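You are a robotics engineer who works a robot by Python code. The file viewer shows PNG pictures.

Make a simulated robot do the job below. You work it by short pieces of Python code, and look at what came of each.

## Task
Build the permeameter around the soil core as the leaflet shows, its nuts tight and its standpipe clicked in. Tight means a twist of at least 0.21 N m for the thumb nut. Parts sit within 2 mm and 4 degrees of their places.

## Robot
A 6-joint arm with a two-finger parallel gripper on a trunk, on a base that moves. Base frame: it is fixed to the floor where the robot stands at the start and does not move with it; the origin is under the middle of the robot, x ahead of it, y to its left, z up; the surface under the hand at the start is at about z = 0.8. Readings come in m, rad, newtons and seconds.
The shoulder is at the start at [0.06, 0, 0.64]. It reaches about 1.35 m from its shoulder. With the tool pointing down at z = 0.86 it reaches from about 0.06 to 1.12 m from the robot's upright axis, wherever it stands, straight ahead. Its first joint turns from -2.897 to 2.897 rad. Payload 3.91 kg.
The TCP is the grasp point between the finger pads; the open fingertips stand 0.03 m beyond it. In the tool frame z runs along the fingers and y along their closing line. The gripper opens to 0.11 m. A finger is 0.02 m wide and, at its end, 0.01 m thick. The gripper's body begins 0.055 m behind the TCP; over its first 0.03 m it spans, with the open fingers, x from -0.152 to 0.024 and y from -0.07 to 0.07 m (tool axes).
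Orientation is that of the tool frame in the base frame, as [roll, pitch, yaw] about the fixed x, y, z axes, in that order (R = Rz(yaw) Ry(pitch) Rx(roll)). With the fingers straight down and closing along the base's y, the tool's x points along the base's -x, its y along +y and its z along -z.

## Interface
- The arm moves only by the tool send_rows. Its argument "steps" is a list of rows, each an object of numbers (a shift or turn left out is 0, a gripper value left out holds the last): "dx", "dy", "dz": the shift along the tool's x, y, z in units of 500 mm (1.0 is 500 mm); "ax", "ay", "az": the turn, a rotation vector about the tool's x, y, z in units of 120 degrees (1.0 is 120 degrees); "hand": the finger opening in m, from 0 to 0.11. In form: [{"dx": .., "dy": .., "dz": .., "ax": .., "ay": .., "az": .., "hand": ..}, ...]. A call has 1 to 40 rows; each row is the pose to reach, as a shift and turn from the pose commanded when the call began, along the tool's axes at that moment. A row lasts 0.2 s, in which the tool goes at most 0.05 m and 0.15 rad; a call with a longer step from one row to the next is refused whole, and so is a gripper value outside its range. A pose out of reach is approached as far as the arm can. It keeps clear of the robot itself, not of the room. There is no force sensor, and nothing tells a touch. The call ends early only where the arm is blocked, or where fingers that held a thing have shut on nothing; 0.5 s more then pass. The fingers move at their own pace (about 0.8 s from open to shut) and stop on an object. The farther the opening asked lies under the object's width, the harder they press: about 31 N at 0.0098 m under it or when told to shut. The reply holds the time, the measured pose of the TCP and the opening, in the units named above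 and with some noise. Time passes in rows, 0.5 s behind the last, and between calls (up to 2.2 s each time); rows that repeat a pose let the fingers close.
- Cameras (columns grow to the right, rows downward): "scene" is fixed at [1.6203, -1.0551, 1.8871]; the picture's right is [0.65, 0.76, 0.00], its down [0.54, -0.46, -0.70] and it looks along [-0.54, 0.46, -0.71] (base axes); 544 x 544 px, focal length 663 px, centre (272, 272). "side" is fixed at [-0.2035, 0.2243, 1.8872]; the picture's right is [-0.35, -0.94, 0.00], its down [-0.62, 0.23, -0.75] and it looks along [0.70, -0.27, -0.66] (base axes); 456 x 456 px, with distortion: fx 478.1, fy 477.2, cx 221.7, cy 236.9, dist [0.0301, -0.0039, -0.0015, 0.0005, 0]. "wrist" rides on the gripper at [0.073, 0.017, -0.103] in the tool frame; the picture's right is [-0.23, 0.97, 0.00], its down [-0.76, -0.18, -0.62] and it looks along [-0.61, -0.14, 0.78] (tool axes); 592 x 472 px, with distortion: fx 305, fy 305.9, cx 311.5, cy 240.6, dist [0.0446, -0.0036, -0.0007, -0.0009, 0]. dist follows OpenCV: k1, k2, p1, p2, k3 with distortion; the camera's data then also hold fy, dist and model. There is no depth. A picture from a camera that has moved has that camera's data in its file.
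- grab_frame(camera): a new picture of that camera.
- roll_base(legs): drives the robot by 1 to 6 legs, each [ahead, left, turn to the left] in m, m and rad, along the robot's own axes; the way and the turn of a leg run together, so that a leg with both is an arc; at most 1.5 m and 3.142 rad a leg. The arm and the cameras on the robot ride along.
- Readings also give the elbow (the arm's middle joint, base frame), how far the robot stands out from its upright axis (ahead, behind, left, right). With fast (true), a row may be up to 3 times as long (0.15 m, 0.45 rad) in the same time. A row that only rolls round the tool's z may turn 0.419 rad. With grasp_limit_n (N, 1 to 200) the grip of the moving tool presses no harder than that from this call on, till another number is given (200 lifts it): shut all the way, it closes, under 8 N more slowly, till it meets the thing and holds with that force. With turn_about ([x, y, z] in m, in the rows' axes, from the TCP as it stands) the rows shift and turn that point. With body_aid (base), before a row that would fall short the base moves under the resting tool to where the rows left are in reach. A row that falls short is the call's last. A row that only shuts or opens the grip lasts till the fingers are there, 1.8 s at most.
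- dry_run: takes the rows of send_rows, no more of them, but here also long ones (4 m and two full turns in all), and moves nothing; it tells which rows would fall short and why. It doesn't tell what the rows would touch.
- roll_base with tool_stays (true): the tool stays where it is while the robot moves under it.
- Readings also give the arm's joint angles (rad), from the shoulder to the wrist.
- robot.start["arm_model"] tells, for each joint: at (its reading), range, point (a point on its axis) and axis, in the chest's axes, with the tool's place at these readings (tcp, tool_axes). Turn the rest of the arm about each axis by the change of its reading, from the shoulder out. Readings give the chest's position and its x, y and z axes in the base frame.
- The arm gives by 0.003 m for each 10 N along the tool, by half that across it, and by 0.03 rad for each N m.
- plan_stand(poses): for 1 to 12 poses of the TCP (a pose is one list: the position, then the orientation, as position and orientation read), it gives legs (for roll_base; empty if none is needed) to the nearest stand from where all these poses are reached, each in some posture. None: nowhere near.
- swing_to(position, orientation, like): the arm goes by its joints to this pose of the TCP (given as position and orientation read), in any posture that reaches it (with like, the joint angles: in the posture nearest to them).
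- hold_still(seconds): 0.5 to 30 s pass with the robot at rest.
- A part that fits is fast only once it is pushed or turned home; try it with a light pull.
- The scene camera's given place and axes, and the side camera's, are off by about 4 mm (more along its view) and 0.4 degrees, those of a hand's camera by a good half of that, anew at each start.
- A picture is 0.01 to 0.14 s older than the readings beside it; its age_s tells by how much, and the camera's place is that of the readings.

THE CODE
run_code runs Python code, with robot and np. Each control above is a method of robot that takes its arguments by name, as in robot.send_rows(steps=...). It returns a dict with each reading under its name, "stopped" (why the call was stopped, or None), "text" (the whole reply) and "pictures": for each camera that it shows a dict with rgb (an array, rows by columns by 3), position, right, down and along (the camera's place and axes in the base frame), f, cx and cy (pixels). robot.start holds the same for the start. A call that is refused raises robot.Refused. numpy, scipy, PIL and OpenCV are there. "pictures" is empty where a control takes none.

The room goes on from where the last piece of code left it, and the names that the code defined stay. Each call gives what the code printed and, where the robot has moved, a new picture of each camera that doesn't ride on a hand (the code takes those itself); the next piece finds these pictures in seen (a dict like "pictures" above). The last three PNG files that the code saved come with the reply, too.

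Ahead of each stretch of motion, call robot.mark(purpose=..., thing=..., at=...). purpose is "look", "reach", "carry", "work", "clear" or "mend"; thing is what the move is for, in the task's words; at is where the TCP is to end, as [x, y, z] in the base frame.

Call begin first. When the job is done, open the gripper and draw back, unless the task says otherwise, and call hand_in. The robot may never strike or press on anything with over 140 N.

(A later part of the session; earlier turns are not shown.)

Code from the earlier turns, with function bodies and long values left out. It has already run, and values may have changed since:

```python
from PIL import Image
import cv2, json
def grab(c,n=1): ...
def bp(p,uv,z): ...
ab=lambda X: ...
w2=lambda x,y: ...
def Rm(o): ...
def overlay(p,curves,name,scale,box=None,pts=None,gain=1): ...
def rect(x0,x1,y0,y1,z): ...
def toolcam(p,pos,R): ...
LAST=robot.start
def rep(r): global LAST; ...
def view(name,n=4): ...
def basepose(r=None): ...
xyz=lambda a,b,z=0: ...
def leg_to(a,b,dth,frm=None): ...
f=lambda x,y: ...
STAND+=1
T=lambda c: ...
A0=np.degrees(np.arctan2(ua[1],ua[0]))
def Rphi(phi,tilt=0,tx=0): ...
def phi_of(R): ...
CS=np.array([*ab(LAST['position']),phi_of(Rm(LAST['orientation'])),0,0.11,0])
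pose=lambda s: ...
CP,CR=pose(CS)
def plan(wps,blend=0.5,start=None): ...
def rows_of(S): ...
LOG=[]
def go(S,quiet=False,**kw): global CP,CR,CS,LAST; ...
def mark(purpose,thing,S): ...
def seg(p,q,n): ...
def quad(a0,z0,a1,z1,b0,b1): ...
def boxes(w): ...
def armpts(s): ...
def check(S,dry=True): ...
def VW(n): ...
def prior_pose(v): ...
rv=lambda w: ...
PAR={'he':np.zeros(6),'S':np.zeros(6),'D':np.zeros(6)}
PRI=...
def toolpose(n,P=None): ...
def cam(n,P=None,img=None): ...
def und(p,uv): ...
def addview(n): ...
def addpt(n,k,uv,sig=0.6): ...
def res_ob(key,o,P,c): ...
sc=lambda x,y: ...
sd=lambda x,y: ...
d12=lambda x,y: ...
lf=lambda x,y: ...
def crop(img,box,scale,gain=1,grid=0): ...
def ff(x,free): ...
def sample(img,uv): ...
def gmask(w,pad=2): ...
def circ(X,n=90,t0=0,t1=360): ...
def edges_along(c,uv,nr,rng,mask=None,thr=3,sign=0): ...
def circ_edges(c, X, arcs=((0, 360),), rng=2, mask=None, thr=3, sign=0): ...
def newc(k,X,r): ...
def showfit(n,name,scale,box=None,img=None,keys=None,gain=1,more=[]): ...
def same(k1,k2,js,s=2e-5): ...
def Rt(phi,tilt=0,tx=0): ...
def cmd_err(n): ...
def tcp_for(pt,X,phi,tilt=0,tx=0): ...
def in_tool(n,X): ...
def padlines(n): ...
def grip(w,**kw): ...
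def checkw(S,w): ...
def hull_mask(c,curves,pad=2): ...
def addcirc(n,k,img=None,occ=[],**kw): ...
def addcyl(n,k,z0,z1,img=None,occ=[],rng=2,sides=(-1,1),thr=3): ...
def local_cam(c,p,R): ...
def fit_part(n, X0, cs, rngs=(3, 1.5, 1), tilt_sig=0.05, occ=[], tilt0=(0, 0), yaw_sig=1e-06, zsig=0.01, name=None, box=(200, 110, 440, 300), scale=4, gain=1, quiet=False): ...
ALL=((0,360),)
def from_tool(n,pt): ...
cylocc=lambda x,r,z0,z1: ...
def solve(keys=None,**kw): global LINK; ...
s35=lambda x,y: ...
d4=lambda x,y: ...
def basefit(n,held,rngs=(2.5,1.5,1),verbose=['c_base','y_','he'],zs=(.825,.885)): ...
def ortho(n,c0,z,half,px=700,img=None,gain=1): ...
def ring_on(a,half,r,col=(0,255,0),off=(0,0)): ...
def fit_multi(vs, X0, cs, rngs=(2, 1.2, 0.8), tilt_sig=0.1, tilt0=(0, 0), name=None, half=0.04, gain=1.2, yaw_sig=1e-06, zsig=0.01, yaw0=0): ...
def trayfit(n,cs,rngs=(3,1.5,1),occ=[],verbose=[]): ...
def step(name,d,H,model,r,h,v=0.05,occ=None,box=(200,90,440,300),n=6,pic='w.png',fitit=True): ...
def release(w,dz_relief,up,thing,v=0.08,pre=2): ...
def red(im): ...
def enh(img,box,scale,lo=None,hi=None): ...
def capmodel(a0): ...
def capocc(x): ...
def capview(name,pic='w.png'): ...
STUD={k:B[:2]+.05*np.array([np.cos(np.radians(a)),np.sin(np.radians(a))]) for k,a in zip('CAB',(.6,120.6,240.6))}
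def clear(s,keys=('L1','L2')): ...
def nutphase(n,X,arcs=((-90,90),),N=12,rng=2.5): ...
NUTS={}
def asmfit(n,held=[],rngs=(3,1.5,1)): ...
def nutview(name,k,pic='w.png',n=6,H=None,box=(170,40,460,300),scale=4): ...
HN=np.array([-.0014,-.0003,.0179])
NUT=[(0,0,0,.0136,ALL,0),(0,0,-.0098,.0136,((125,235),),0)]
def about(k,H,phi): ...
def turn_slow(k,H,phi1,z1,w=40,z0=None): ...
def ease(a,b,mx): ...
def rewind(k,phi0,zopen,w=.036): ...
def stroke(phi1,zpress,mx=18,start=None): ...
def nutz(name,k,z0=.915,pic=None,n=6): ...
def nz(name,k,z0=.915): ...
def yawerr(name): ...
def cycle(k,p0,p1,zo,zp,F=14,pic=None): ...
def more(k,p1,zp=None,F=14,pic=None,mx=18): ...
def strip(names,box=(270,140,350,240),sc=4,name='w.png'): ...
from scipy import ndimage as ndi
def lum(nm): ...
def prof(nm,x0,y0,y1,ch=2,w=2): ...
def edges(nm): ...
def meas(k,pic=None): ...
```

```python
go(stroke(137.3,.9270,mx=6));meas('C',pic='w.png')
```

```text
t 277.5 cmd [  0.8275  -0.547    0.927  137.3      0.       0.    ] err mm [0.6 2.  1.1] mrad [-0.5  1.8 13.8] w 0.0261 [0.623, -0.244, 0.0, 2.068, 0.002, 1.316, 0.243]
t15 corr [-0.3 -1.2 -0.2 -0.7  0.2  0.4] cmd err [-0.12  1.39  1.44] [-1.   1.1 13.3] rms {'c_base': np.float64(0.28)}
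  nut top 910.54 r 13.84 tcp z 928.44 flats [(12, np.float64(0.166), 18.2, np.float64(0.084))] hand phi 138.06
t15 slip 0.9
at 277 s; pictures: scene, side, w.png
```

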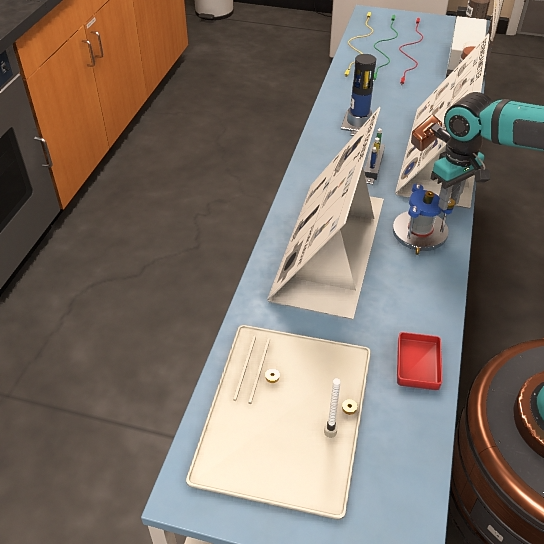

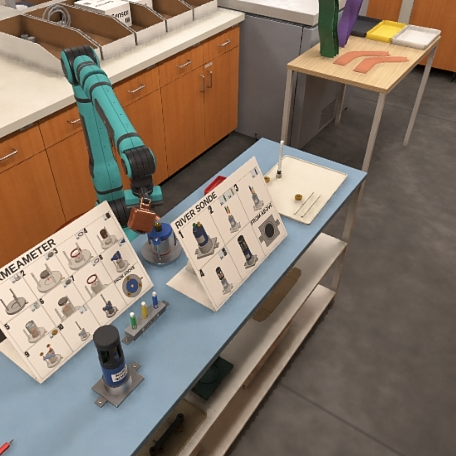

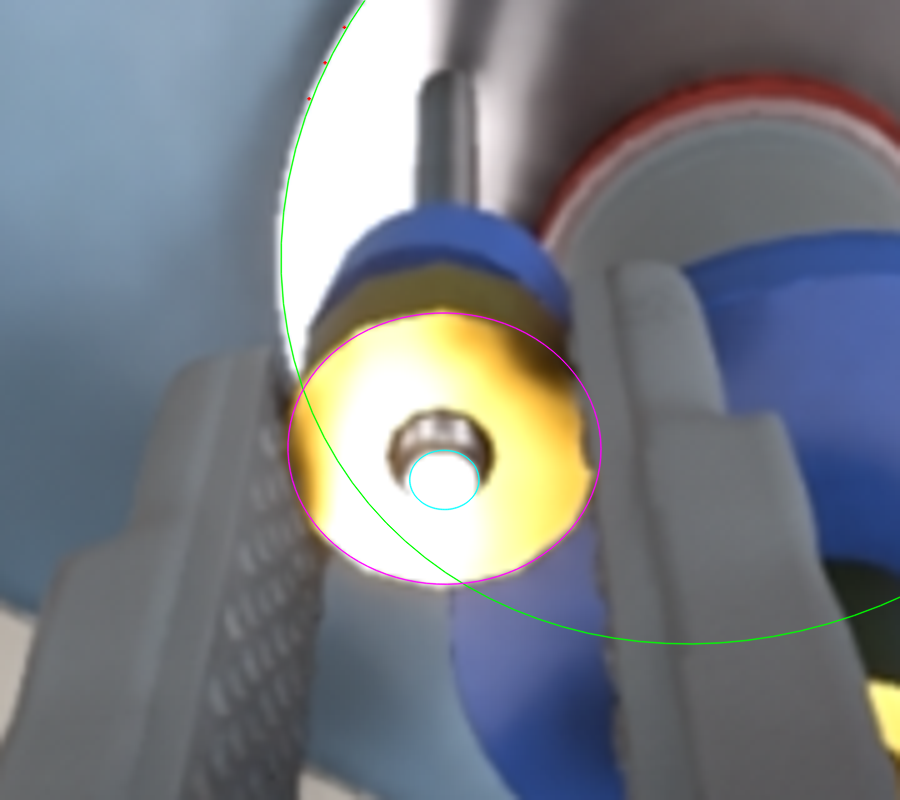

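```python
S=np.array([CS.copy()]);S[0,5]=.044;mark('clear','thumb nut',S);go(S);meas('C',pic='w.png')
def rot_between(n1,n2):
    # rotation of the camera between two views, from far background features
    a=cv2.cvtColor(np.clip(lum(n1),0,255).astype(np.uint8),cv2.COLOR_RGB2GRAY);b=cv2.cvtColor(np.clip(lum(n2),0,255).astype(np.uint8),cv2.COLOR_RGB2GRAY)
    m=~ndi.binary_dilation(gmask(VW(n1)['width'])|gmask(VW(n2)['width']),iterations=14)
    p=cv2.goodFeaturesToTrack(a,300,.01,6,mask=m.astype(np.uint8));q,st,_=cv2.calcOpticalFlowPyrLK(a,b,p,None,winSize=(15,15))
    p=p[st[:,0]==1,0]+.5;q=q[st[:,0]==1,0]+.5
    return p,q
p_,q_=rot_between('t15','t16');print(len(p_),np.median(q_-p_,axis=0))
im=np.clip(lum('t16'),0,255).astype(np.uint8).copy();im=cv2.resize(im,None,fx=2,fy=2)
for u,v_ in zip(p_,q_): cv2.arrowedLine(im,tuple((u*2).astype(int).tolist()),tuple(((u+(v_-u)*8)*2).astype(int).tolist()),(255,0,0),1)
Image.fromarray(im).save('w2.png')
```

```text
t 278.1 cmd [  0.8275  -0.547    0.927  137.3      0.       0.044 ] err mm [0.8 2.3 1. ] mrad [-0.9 -1.9  2.8] w 0.0442 [0.621, -0.244, 0.0, 2.068, 0.002, 1.318, 0.257]
t16 corr [-0.3 -1.2 -0.8 -1.5  0.3  0.3] cmd err [-0.1   1.05 -0.31] [-2.4 -1.   1. ] rms {'k_eB': np.float64(0.17), 'c_base': np.float64(0.46)}
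  nut top 909.52 r 13.74 tcp z 926.69 flats [(12, np.float64(0.16), 18.6, np.float64(0.069))] hand phi 137.36
t16 slip 1.3
72 [0.2449 0.1388]
at 278 s; pictures: scene, side, w.png, w2.png
```

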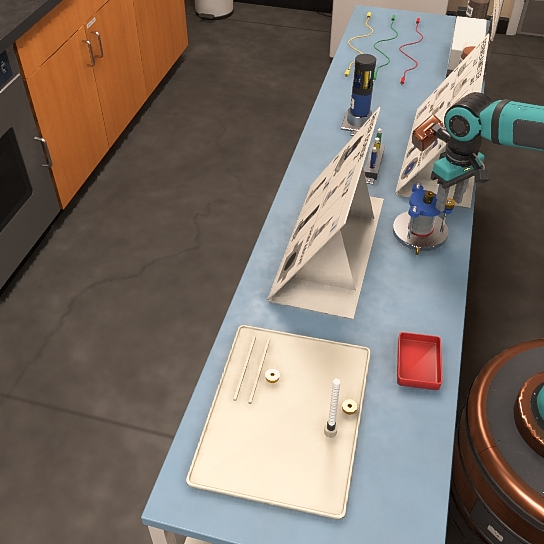

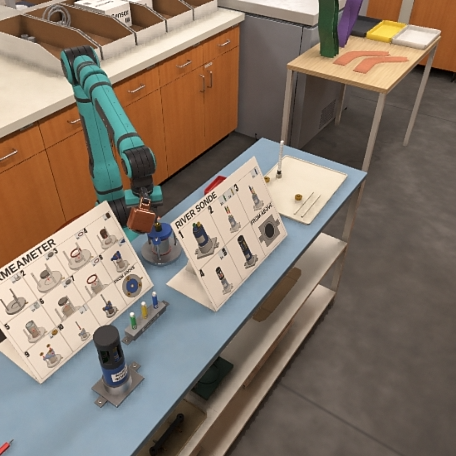

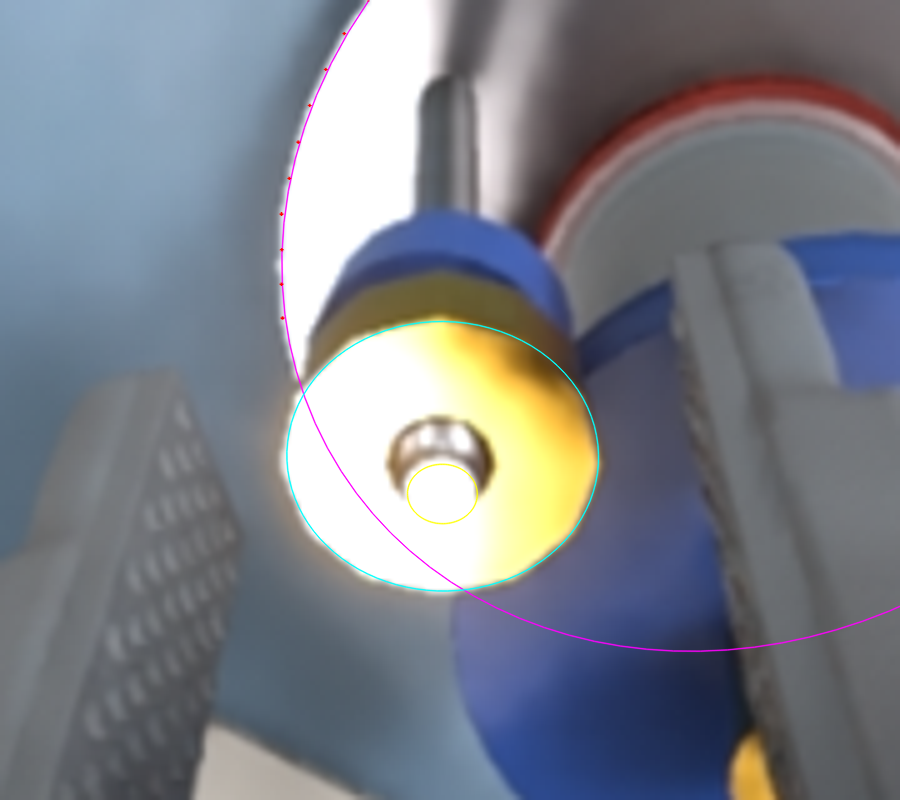

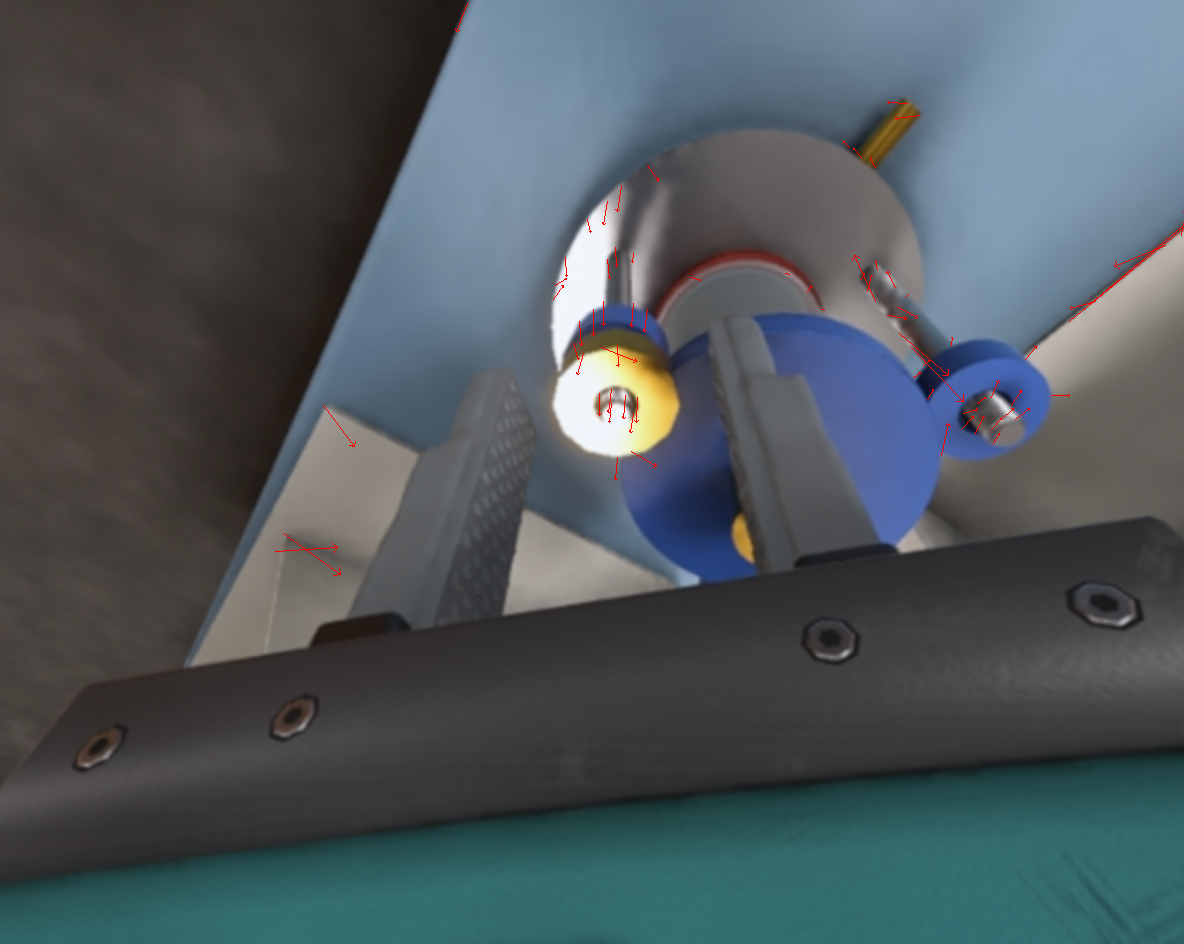

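```python
NUTS['C']=.9102
print({k:v for k,v in LAST.items() if k not in('pictures','text')})
for k in 'AB':
    print(k,[(ph,round(clear(np.r_[STUD[k],.928,ph,0,.036,0])[0]*1000),clear(np.r_[STUD[k],.928,ph,0,.036,0])[1]) for ph in range(200,411,10)])
```

```text
{'stopped': None, 'time_s': 278.1, 'position': [0.9909, 0.0304, 0.928], 'orientation': [-3.141, -0.002, -0.13], 'width': 0.0442, 'joint angles': [0.621, -0.244, 0.0, 2.068, 0.002, 1.318, 0.257], 'elbow': [1.5301, 0.1001, 1.2262], "joints allow a turn about the tool's z of": [2.618, -3.142], 'robot x, y, heading': [1.4737, 0.1278, -2.391], 'stands out': [0.526, 0.305, 0.305, 0.415], 'chest position': [1.4306, 0.0852, 0.6399], 'chest axes': [[-0.733, -0.6802, -0.0017], [0.6802, -0.733, 0.0005], [-0.0016, -0.0007, 1.0]]}
A [(200, -2, 'L2cop'), (210, -2, 'L2cop'), (220, -2, 'L2cop'), (230, 0, 'L2cop'), (240, 4, 'L1cam'), (250, 1, 'L1cam'), (260, 12, 'L1cam'), (270, 27, 'L1cam'), (280, 38, 'L1cam'), (290, 38, 'L1body'), (300, 32, 'L1body'), (310, 30, 'L1body'), (320, 33, 'L1body'), (330, 35, 'L1body'), (340, 32, 'L2cam'), (350, 28, 'L2cam'), (360, 26, 'L2cam'), (370, 21, 'L2cam'), (380, 3, 'L1cop'), (390, -2, 'L1cop'), (400, -2, 'L1cop'), (410, -2, 'L1cop')]
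B [(200, -2, 'L2cop'), (210, -2, 'L2cop'), (220, -2, 'L2cop'), (230, 1, 'L2cop'), (240, 17, 'L2cop'), (250, 37, 'L2cop'), (260, 60, 'L2cop'), (270, 72, 'L1cam'), (280, 72, 'L2body'), (290, 71, 'L2body'), (300, 71, 'L2body'), (310, 62, 'L2cam'), (320, 50, 'L2cam'), (330, 40, 'L2cam'), (340, 33, 'L2cam'), (350, 28, 'L2cam'), (360, 27, 'L2cam'), (370, 22, 'L2cam'), (380, 21, 'L2cam'), (390, 22, 'L2cam'), (400, 27, 'L2cam'), (410, 24, 'L1cop')]
at 278 s; pictures: none, as the robot has not moved
```

```python
_L=LAST
for bb,hd in((-.45,205),(-.38,208),(-.33,210)):
    LAST=dict(_L);LAST['chest position']=list(xyz(1.27+.062*np.cos(np.radians(hd)),bb+.062*np.sin(np.radians(hd)),.64))
    print('stand b',bb)
    for nm,s in (('A',np.r_[STUD['A'],.928,310,0,.036,0]),('B',np.r_[STUD['B'],.928,310,0,.036,0]),('C',np.r_[STUD['C'],.928,310,0,.036,0]),('nut3',np.r_[.6953,-1.0907,.839,294,0,.044,0]),('pipe',np.r_[.67,-1.1465,.95,294,0,.03,0]),('pipe up',np.r_[.67,-1.1465,1.02,294,0,.03,0]),('over',np.r_[.777,-.546,1.09,294,0,.03,0])):
        Sh,El,W,L,j6=armpts(s);print('  ',nm,'az %.0f'%(j6+s[3]),'elbow',np.round(ab(El),2),end=' ');check(np.array([s]),dry=False)
LAST=_L
print(PAR.keys())
```

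```text
stand b -0.45
   A az 183 elbow [ 1.29 -0.47  1.23] 1 rows {'L2': (0.063, 'cam', 0), 'L1': (0.03, 'body', 0), 'pipe': (0.515, 'cop', 0)} maxL 0.676 j6 [-127. -127.] 
   B az 194 elbow [ 1.28 -0.46  1.23] 1 rows {'L2': (0.062, 'cam', 0), 'L1': (0.111, 'cam', 0), 'pipe': (0.434, 'cop', 0)} maxL 0.685 j6 [-116. -116.] 
   C az 190 elbow [ 1.36 -0.45  1.22] 1 rows {'L2': (0.136, 'cam', 0), 'L1': (0.034, 'cam', 0), 'pipe': (0.503, 'cop', 0)} maxL 0.630 j6 [-120. -120.] 
   nut3 az 230 elbow [ 1.04 -0.68  1.17] 1 rows {'L2': (0.151, 'forearm', 0), 'L1': (0.283, 'forearm', 0), 'pipe': (0.002, 'neck', 0)} maxL 0.900 j6 [-64. -64.] 
   pipe az 231 elbow [ 1.02 -0.72  1.15] 1 rows {'L2': (0.182, 'cam', 0), 'L1': (0.292, 'forearm', 0), 'pipe': (0.007, 'fing+', 0)} maxL 1.005 j6 [-63. -63.] 
   pipe up az 231 elbow [ 1.01 -0.73  1.14] 1 rows {'L2': (0.187, 'cam', 0), 'L1': (0.293, 'forearm', 0), 'pipe': (0.023, 'fing+', 0)} maxL 1.043 j6 [-63. -63.] 
   over az 189 elbow [ 1.31 -0.46  1.23] 1 rows {'L2': (0.118, 'body', 0), 'L1': (0.109, 'fing+', 0), 'pipe': (0.493, 'cop', 0)} maxL 0.790 j6 [-105. -105.] 
stand b -0.38
   A az 191 elbow [ 1.28 -0.4   1.23] 1 rows {'L2': (0.063, 'cam', 0), 'L1': (0.03, 'body', 0), 'pipe': (0.515, 'cop', 0)} maxL 0.683 j6 [-119. -119.] 
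   B az 201 elbow [ 1.26 -0.39  1.23] 1 rows {'L2': (0.062, 'cam', 0), 'L1': (0.106, 'forearm', 0), 'pipe': (0.434, 'cop', 0)} maxL 0.700 j6 [-109. -109.] 
   C az 199 elbow [ 1.34 -0.37  1.22] 1 rows {'L2': (0.136, 'cam', 0), 'L1': (0.034, 'cam', 0), 'pipe': (0.503, 'cop', 0)} maxL 0.642 j6 [-111. -111.] 
   nut3 az 233 elbow [ 1.02 -0.66  1.14] 1 rows {'L2': (0.144, 'forearm', 0), 'L1': (0.248, 'forearm', 0), 'pipe': (0.002, 'neck', 0)} maxL 0.948 j6 [-61. -61.] 
   pipe az 234 elbow [ 1.   -0.71  1.11] 1 rows {'L2': (0.168, 'forearm', 0), 'L1': (0.261, 'forearm', 0), 'pipe': (0.007, 'fing+', 0)} maxL 1.052 j6 [-60. -60.] 
   pipe up az 234 elbow [ 0.99 -0.72  1.09] 1 rows {'L2': (0.183, 'forearm', 0), 'L1': (0.265, 'forearm', 0), 'pipe': (0.023, 'fing+', 0)} maxL 1.088 j6 [-60. -60.] 
   over az 197 elbow [ 1.3  -0.38  1.23] 1 rows {'L2': (0.118, 'body', 0), 'L1': (0.109, 'fing+', 0), 'pipe': (0.493, 'cop', 0)} maxL 0.800 j6 [-97. -97.] 
stand b -0.33
   A az 197 elbow [ 1.27 -0.35  1.23] 1 rows {'L2': (0.063, 'cam', 0), 'L1': (0.03, 'body', 0), 'pipe': (0.515, 'cop', 0)} maxL 0.692 j6 [-113. -113.] 
   B az 206 elbow [ 1.24 -0.35  1.23] 1 rows {'L2': (0.062, 'cam', 0), 'L1': (0.098, 'forearm', 0), 'pipe': (0.434, 'cop', 0)} maxL 0.714 j6 [-104. -104.] 
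   C az 205 elbow [ 1.32 -0.31  1.22] 1 rows {'L2': (0.136, 'cam', 0), 'L1': (0.034, 'cam', 0), 'pipe': (0.503, 'cop', 0)} maxL 0.655 j6 [-105. -105.] 
   nut3 az 234 elbow [ 1.01 -0.65  1.12] 1 rows {'L2': (0.139, 'forearm', 0), 'L1': (0.223, 'forearm', 0), 'pipe': (0.002, 'neck', 0)} maxL 0.983 j6 [-60. -60.] 
   pipe az 235 elbow [ 0.98 -0.7   1.07] 1 rows {'L2': (0.156, 'forearm', 0), 'L1': (0.243, 'forearm', 0), 'pipe': (0.007, 'fing+', 0)} maxL 1.087 j6 [-59. -59.] 
   pipe up az 235 elbow [ 0.97 -0.72  1.04] 1 rows {'L2': (0.165, 'forearm', 0), 'L1': (0.255, 'forearm', 0), 'pipe': (0.023, 'fing+', 0)} maxL 1.121 j6 [-59. -59.] 
   over az 203 elbow [ 1.28 -0.33  1.23] 1 rows {'L2': (0.118, 'body', 0), 'L1': (0.109, 'fing+', 0), 'pipe': (0.493, 'cop', 0)} maxL 0.810 j6 [-91. -91.] 
dict_keys(['he', 'S', 'D', 'ringA', 'core', 'nut1', 'nut2', 'nut3', 'ringB', 'smooth', 'speck', 'coupler', 'ear1', 'ear2', 'ear3', 'pipe', 'v:drive3', 'v:drive4', 'v:s1a', 'v:s1b', 'At', 'Bt', 'Ct', 'Ab', 'Bb', 'Cb', 'v:start', 'v:leaflet', 'c_smooth', 'c_speck', 'c_core', 'c_nut1', 'c_nut2', 'c_nut3', 'c_rAo', 'c_rAi', 'c_rBo', 'c_rBi', 'f0', 'f1', 'f2', 'f3', 'f4', 'f5', 'f6', 'f7', 'f8', 'f9', 'f10', 'f11', 'b_smooth', 'b_speck', 'b_rBo', 'b_rBi', 'b_nut2', 'b_nut3', 'v:s1c', 'v:s1e', 'c_base', 'c_rec', 'b_rec', 'c_At', 'y_A', 'y_B', 'y_C', 'v:s1f', 'v:s1g', 'v:s1h', 'v:s1i', 'v:s1j', 'v:s1k', 'v:r1a', 'b_rAo', 'b_rAi', 'v:r1b', 'v:r1c', 'v:r1d', 'v:r1e', 'v:r1f', 'v:r1g', 'v:r1h', 'c_cyo', 'c_cyi', 'b_cyo', 'b_cyi', 'v:c1a', 'b_core', 'v:c1b', 'v:c1c', 'v:c1d', 'v:c1e', 'v:c1f', 'v:c1g', 'v:y1a', 'v:y1b', 'v:y1c', 'v:y1d', 'v:y1e', 'v:y1f', 'v:y1g', 'v:y1h', 'v:s2a', 'v:s2b', 'v:s2c', 'v:s2d', 'v:s2e', 'v:s2f', 'v:r2a', 'v:r2b', 'v:r2c', 'v:r2d', 'v:r2e', 'v:r2f', 'v:r2g', 'v:r2h', 'v:k1a',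 'c_cap', 'c_cpl', 'c_e1', 'c_e2', 'c_e3', 'v:k1b', 'v:k1c', 'v:k1d', 'v:k1e', 'v:k1f', 'v:k1g', 'v:k1h', 'v:n2a', 'v:n2b', 'k_cap', 'k_cpl', 'k_eC', 'k_eA', 'k_eB', 'v:n2c', 'v:n2d', 'v:n2e', 'v:n2f', 'v:n2g', 'v:n2h', 'v:n2i', 'v:n2j', 'v:t1', 'v:t2', 'v:t3', 'v:t4', 'v:t5', 'v:t6', 'v:t7', 'v:t8', 'v:t9', 'v:t10', 'v:t11', 'v:t12', 'v:t13', 'v:t14', 'v:t15', 'v:t16'])
at 278 s; pictures: none, as the robot has not moved
```

```python
print(PAR['c_nut1'],PAR['c_nut3'],PAR['pipe'],NUT,HN)
S=plan([dict(z=.975,v=.12),dict(a=.825,b=-.80,phi=225,w=42),dict(a=.77,b=-.98,phi=262,w=42),dict(a=.57,b=-1.04,z=.96,phi=283.4),dict(a=.5358,b=-1.0593,z=.878,v=.16)],blend=.5)
check(S)
```

```text
[ 0.5372 -1.057   0.8216  0.0138  0.0255] [ 0.6956 -1.0892  0.8221  0.0135  0.1363] [ 0.6704 -1.1451  0.9678] [(0, 0, 0, 0.0136, ((0, 360),), 0), (0, 0, -0.0098, 0.0136, ((125, 235),), 0)] [-0.0014 -0.0003  0.0179]
27 rows {'L2': (0.041, 'cop', 9), 'L1': (0.034, 'cop', 0), 'pipe': (0.045, 'cop', 23)} maxL 0.877 j6 [-79.  15.] every row is in reach
at 278 s; pictures: scene, side
```

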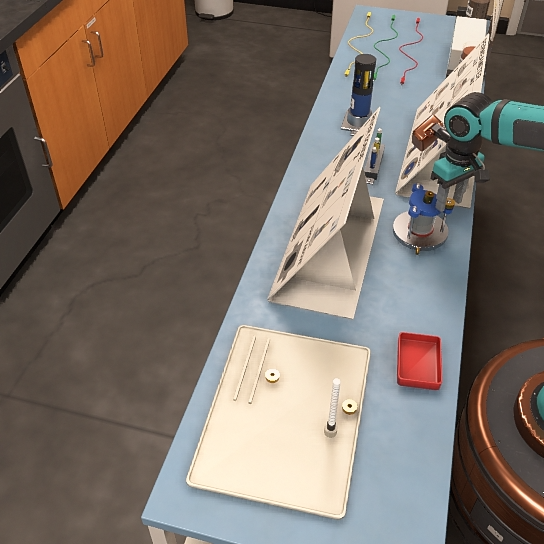

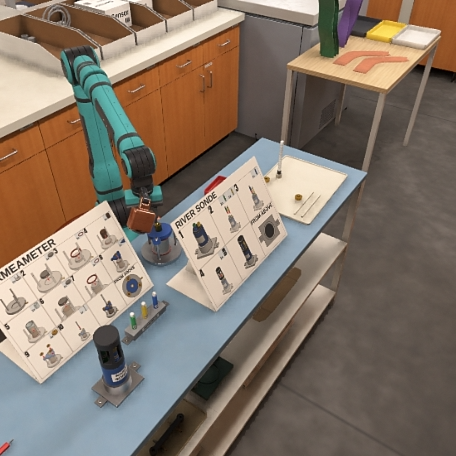

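```python
g=grab('scene',8);c=cam('S',img=g)
print(bp(c,np.array([[268.5,341],[251,402],[254,339],[235,399]]),.811))
overlay(c,[circ([.5365,-1.0585,.822,.0137]),circ([.6953,-1.0907,.822,.0137]),circ([.670,-1.1465,.968,.007])],'w.png',6,(220,325,370,445))
S=plan([dict(z=.975,v=.12),dict(a=.825,b=-.85,phi=160,w=42),dict(a=.77,b=-.99,phi=180,w=42),dict(a=.57,b=-1.05,z=.95,phi=193.4),dict(a=.5358,b=-1.0593,z=.878,v=.16)],blend=.5)
check(S)
```

```text
[[ 0.5062 -0.9704  0.811 ]
 [ 0.511  -1.1221  0.811 ]
 [ 0.4758 -0.9728  0.811 ]
 [ 0.4795 -1.1233  0.811 ]]
23 rows {'L2': (0.023, 'cop', 12), 'L1': (0.033, 'cop', 0), 'pipe': (0.069, 'body', 18)} maxL 0.875 j6 [11. 33.] every row is in reach
at 278 s; pictures: scene, side, w.png
```

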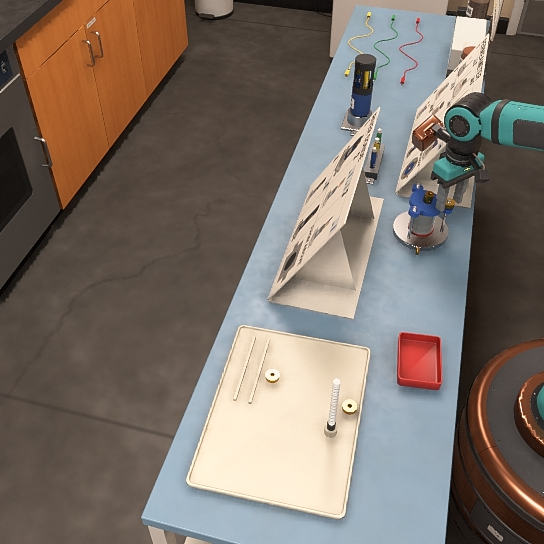

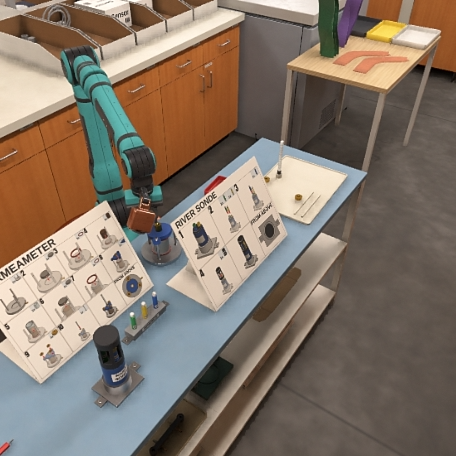

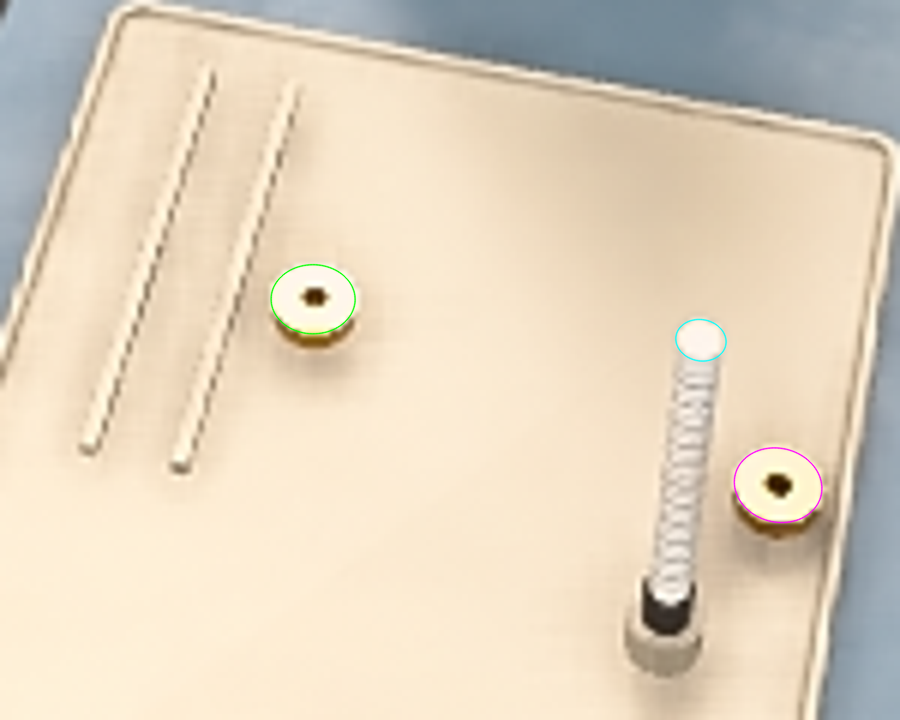

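```python
S=plan([dict(z=.975,v=.12),dict(a=.84,b=-.89,phi=165,w=42),dict(a=.77,b=-1.01,phi=185,w=42),dict(a=.57,b=-1.055,z=.95,phi=193.4),dict(a=.5358,b=-1.0593,z=.872,v=.16)],blend=.5)
check(S);mark('reach','thumb nut',S);go(S,quiet=True)
view('n1a',6);addview('n1a')
x=fit_part('n1a',np.r_[.5365,-1.0585,.822],NUT[:1],tilt_sig=.002,zsig=3e-4,rngs=(4,2,1.2),name='w.png',box=(190,60,440,280));print(nutphase('n1a',x,arcs=ALL,rng=1.5))
```

```text
23 rows {'L2': (0.042, 'cop', 12), 'L1': (0.034, 'cop', 0), 'pipe': (0.064, 'body', 17)} maxL 0.875 j6 [11. 33.] every row is in reach
t 283.8 cmd [  0.5358  -1.0593   0.872  193.4      0.       0.044 ] err mm [-0.1  1.3 -0.6] mrad [ 6.6 -3.6  0.7] w 0.0442 
part [  535.94 -1056.72   821.89] lean deg [-0.   -0.01  0.  ] sd [0.13 0.06 0.26] [0.11 0.11 0.  ] med px 0.20 n 79 in tool [ 0.65 -1.37 49.59]
[(12, np.float64(0.175), 13.2, np.float64(0.054))]
at 284 s; pictures: scene, side, w.png
```

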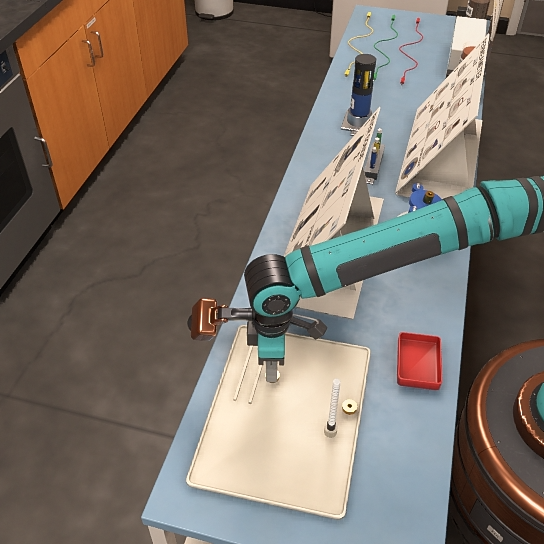

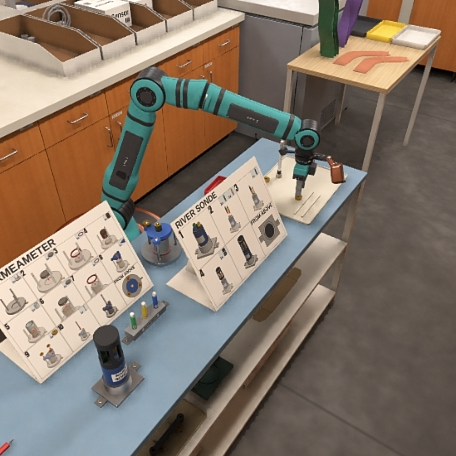

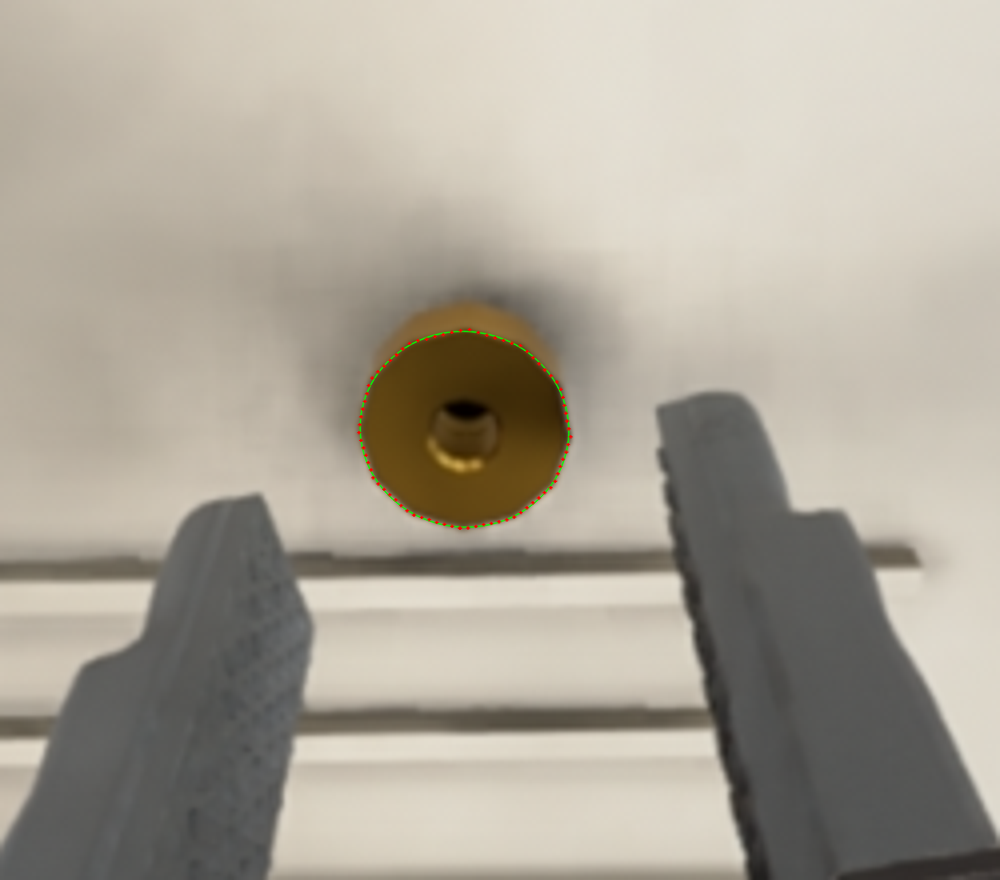

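```python
S=plan([dict(a=.5358,b=-1.058,z=.8396,v=.07)],blend=.4);mark('reach','thumb nut',S);S=np.r_[S,S[-1:],S[-1:]];S[-1,5]=0
go(S,quiet=True,grasp_limit_n=22)
view('n1b',6);addview('n1b')
x=fit_part('n1b',from_tool('n1b',HN),NUT,tilt_sig=.01,zsig=1e-3,rngs=(4,2,1.2),name='w.png',box=(190,60,440,280))
```

```text
t 286.0 cmd [  0.5358  -1.058    0.8396 193.4      0.       0.    ] err mm [0.1 0.7 0.6] mrad [ 2.2 -2.5  0.7] w 0.026 
part [  532.23 -1056.65   823.4 ] lean deg [ 0.06 -0.13 -0.  ] sd [0.34 0.14 0.68] [0.57 0.56 0.  ] med px 0.36 n 34 in tool [-3.16 -1.32 17.84]
at 286 s; pictures: scene, side, w.png
```

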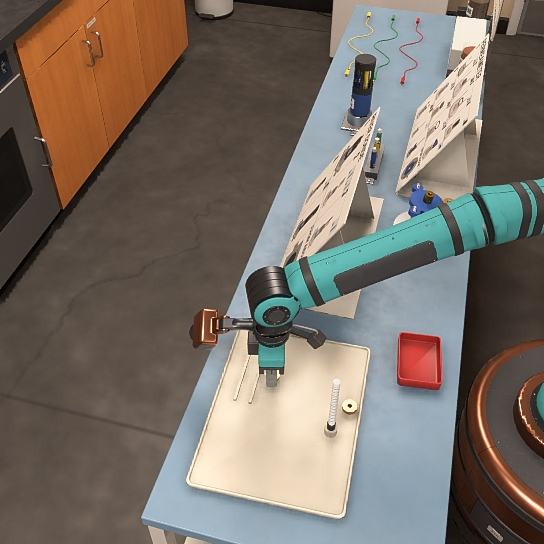

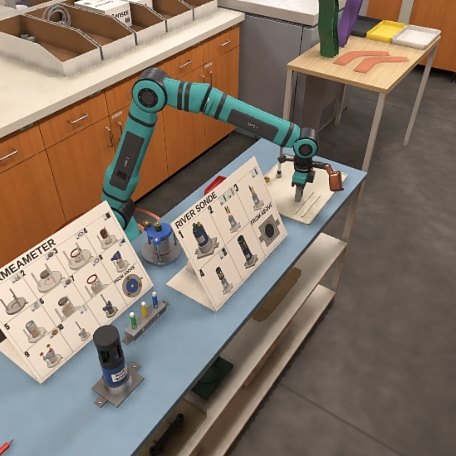

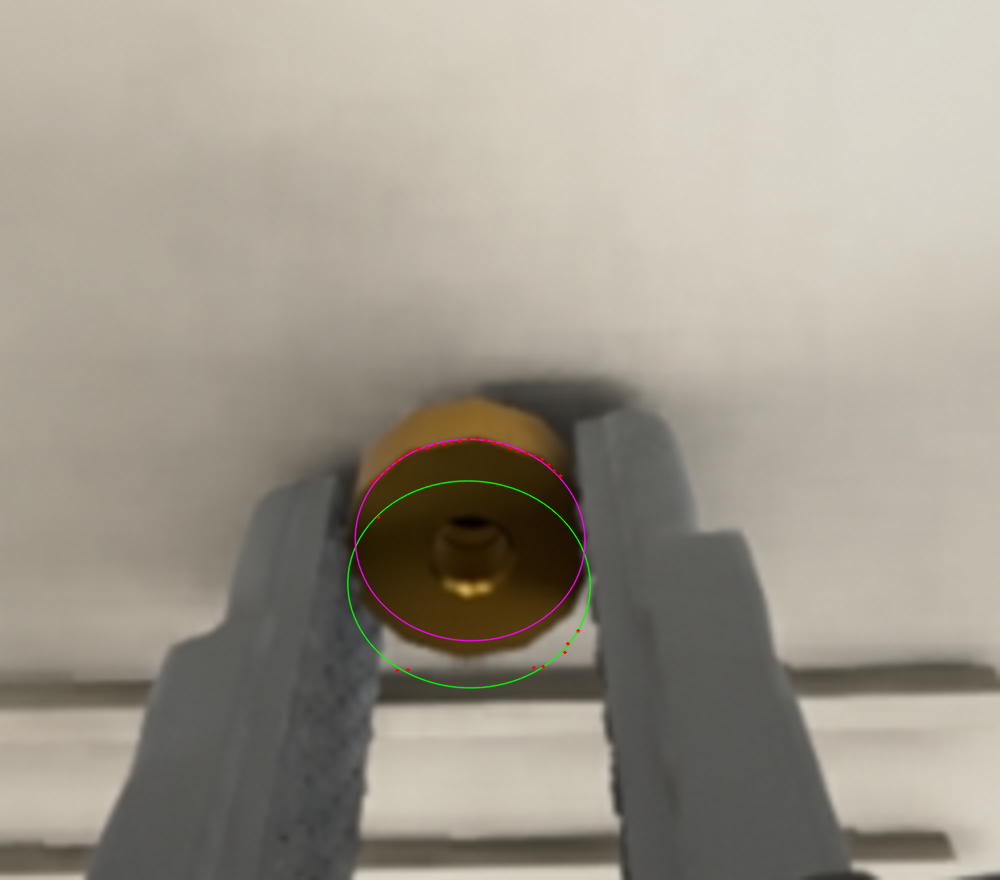

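```python
x=fit_part('n1b',from_tool('n1b',np.array([.0012,-.0005,.018])),NUT,tilt_sig=.01,zsig=5e-4,rngs=(2,1.2));HN=in_tool('n1b',x)
S=plan([dict(z=.87,v=.12),dict(a=.57,b=-1.05,z=.96,phi=205),dict(a=.76,b=-1.01,z=.985,phi=262,w=42),dict(a=.77,b=-1.0,phi=290,w=42)],blend=.5)
checkw(S,.027);mark('carry','thumb nut',S);go(S,quiet=True)
view('n1c',6);addview('n1c')
x=fit_part('n1c',from_tool('n1c',HN),NUT,tilt_sig=.02,zsig=1e-3,rngs=(2,1.2),name='w.png',box=(190,60,440,280))
p_,h_=basepose();print(ab(np.r_[p_,0]),np.degrees(h_)-A0,leg_to(1.275,-.38,0))
```

```text
part [  536.59 -1056.82   823.04] lean deg [ 0.03 -0.01  0.  ] sd [0.17 0.08 0.32] [0.48 0.38 0.  ] med px 0.21 n 71 in tool [ 1.03 -0.14 18.21]
17 rows {'L2': (0.096, 'forearm', 0), 'L1': (0.414, 'forearm', 0), 'pipe': (0.065, 'cop', 9)} maxL 0.876 j6 [-81.  11.] every row is in reach
t 289.8 cmd [  0.77   -1.      0.985 290.      0.      0.   ] err mm [0.1 1.4 0.7] mrad [ 1.3  2.2 -6.3] w 0.0252 
part [ 769.62 -997.07  967.6 ] lean deg [-0.79  0.56 -0.  ] sd [0.1  0.21 0.41] [0.5  0.76 0.  ] med px 0.20 n 69 in tool [ 1.   -0.14 18.5 ]
[ 1.2787 -0.7448  0.    ] -172.22896757337088 [-0.0457020608855719, -0.36198245643527915, 0.0]
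at 290 s; pictures: scene, side, w.png
```

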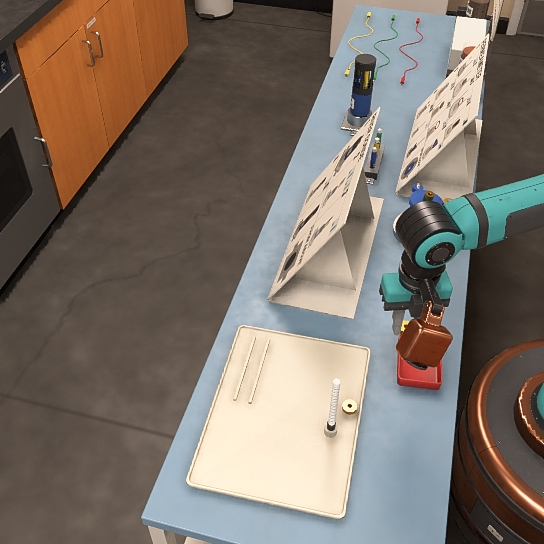

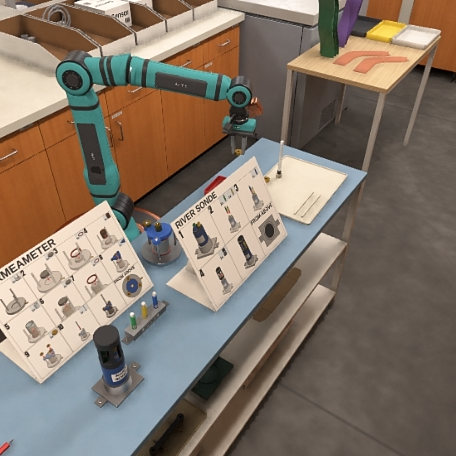

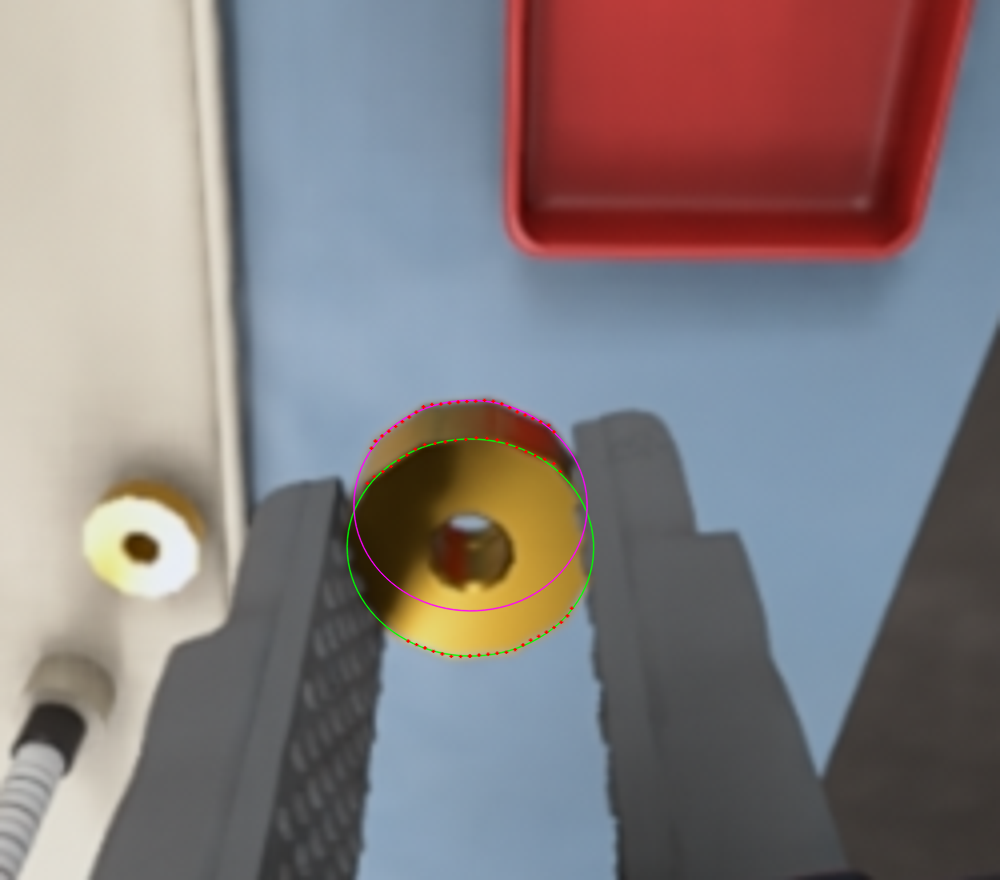

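```python
HN=in_tool('n1c',x)
robot.mark(purpose='carry',thing='thumb nut',at=[round(float(v),4) for v in xyz(.767,-.635,.985)])
def chestT(r): return np.array(r['chest position']),np.array(r['chest axes']).T
c0,R0=chestT(LAST);cp_l=R0.T@(CP-c0);cr_l=R0.T@CR
r=robot.roll_base(legs=[leg_to(1.275,-.38,0)]);LAST=r;STAND+=1
print(r['text'])
c1,R1=chestT(r);cp1=c1+R1@cp_l;cr1=R1@cr_l
print('cmd carried',ab(cp1),phi_of(cr1),'measured',ab(np.array(r['position'])),phi_of(Rm(r['orientation'])))
p_,h_=basepose();print(ab(np.r_[p_,0]),np.degrees(h_)-A0)
```

```text
time_s: 292.3
position: [0.9885, -0.0739, 0.9862]
orientation: [3.141, -0.005, 2.519]
width: 0.0252
joint angles: [-0.367, -0.14, 0.0, 1.869, -0.005, 1.41, -1.412]
elbow: [1.2364, 0.416, 1.2347]
robot x, y, heading: [1.2625, 0.4241, -2.402]
stands out: [0.599, 0.305, 0.346, 0.305]
chest position: [1.217, 0.3839, 0.6392]
chest axes: [[-0.7382, -0.6746, -0.0023], [0.6746, -0.7382, -0.0008], [-0.0012, -0.0022, 1.0]]
cmd carried [ 0.7674 -0.6289  0.9837] 289.5621861533847 measured [ 0.7664 -0.6287  0.9862] 289.238621785859
[ 1.278  -0.3776  0.    ] -172.66682020257264
at 292 s; pictures: scene, side
```

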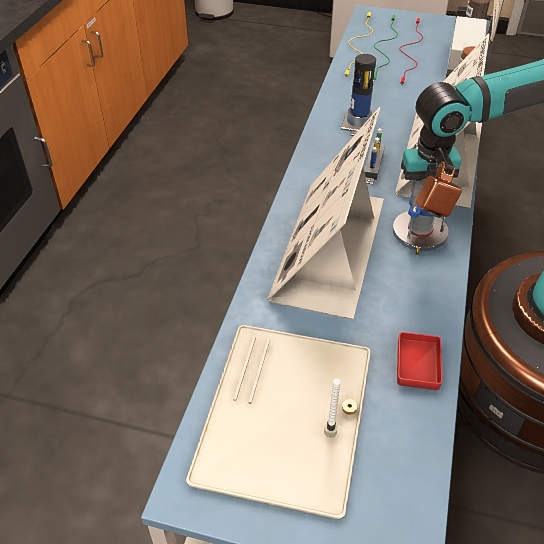

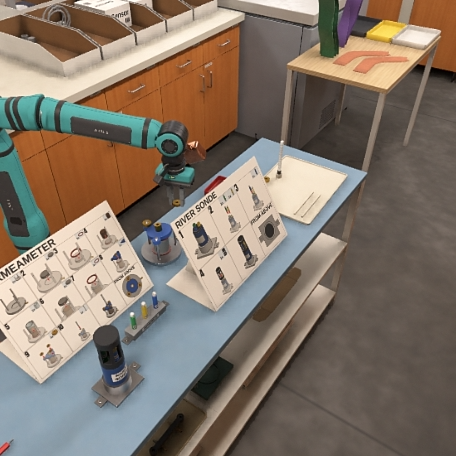

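```python
CS=np.r_[.767,-.629,.9853,289.4,0,0,0];CP,CR=pose(CS)
view('n1d',6);addview('n1d');PRI['v:n1d']=(np.zeros(6),np.array([.003]*3+[.005]*3))
x=from_tool('n1d',HN);asmfit('n1d',[cylocc(x,.014,x[2]-.014,x[2])],rngs=(5,3,1.5,1))
showfit('n1d','w.png',4,(200,0,460,260),gain=1.3,more=[circ([*STUD[k],.9143,.003]) for k in 'ABC'])
```

```text
n1d corr [ -1.9   1.2   0.3  -5.6   0.7 -12.6] cmd err [-3.07  2.09  0.82] [ -1.6   2.1 -14.7] rms {'k_cap': np.float64(0.09), 'k_eB': np.float64(0.4), 'c_base': np.float64(0.1)}
at 292 s; pictures: w.png
```

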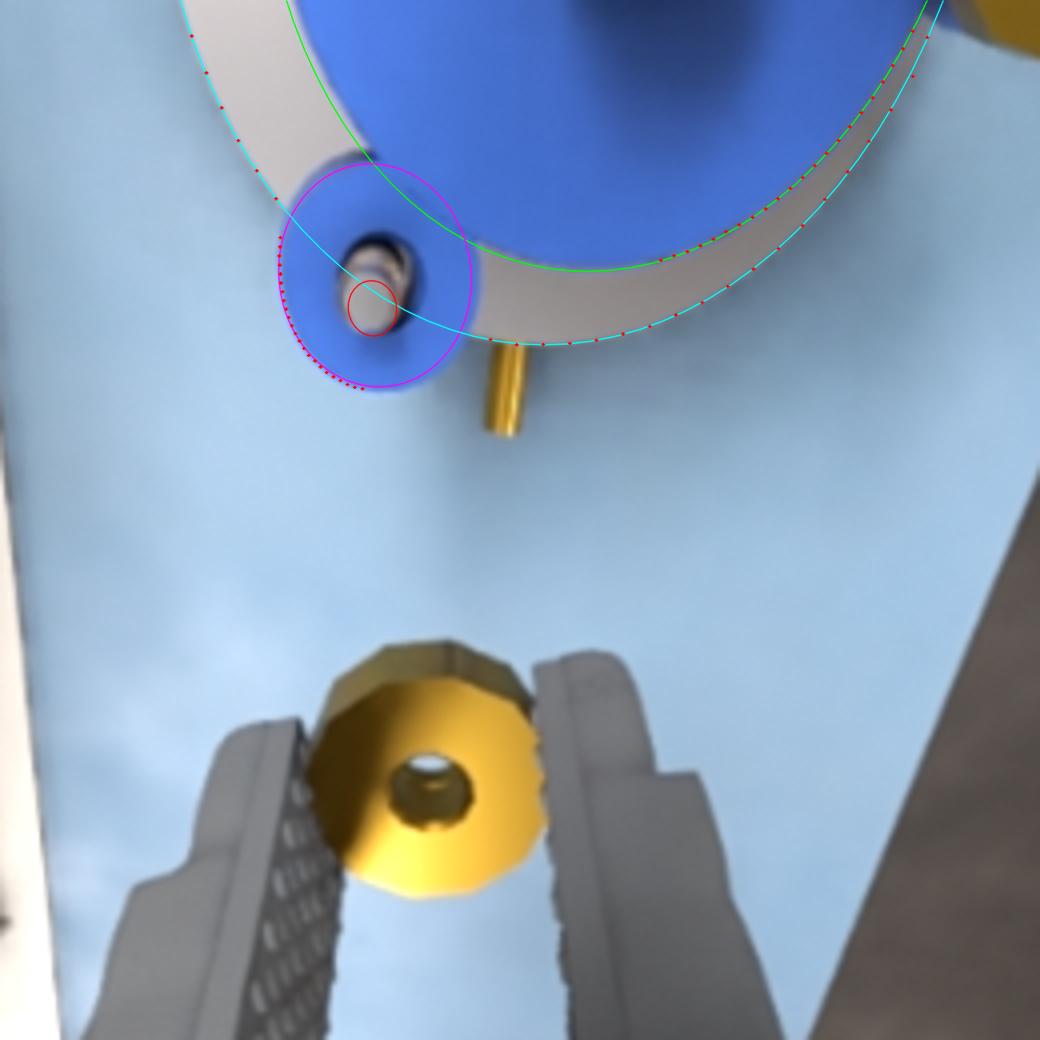

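```python
OFF=np.array([-.0008,.0010])
t=about('B',HN,368)
S=plan([dict(a=t[0]+.003,b=t[1]-.005,z=.966,phi=355,w=42),dict(a=t[0],b=t[1],z=.953,phi=368,v=.04)],blend=.4)
checkw(S,.026);mark('carry','thumb nut',S);go(S)
x=nutview('n1e','B')
```

```text
12 rows {'L2': (0.024, 'cam', 11), 'L1': (0.112, 'cop', 11), 'pipe': (0.379, 'cop', 0)} maxL 0.751 j6 [-164.  -83.] every row is in reach
t 296.1 cmd [  0.7543  -0.5904   0.953  368.       0.       0.    ] err mm [-0.9  1.9 -1.4] mrad [ 2.   4.3 -4.5] w 0.0252 [-0.286, -0.147, 0.0, 1.937, -0.005, 1.347, -2.862]
n1e corr [-0.3 -0.4 -0.3  0.3  1.6 -0.4] cmd err [-1.13  1.23 -1.35] [ 2.4  6.1 -3.9] rms {'k_cap': np.float64(0.3), 'k_eA': np.float64(0.22), 'c_base': np.float64(0.2)}
part [ 752.04 -589.48  933.19] lean deg [0.15 0.03 0.  ] sd [0.22 0.1  0.44] [0.76 0.49 0.  ] med px 0.21 n 68 in tool [ 1.08 -0.17 18.46]
nut off stud [-0.53  0.23] top 933.19 | by grip [ -0.45   0.28 933.15]
at 296 s; pictures: scene, side, w.png
```

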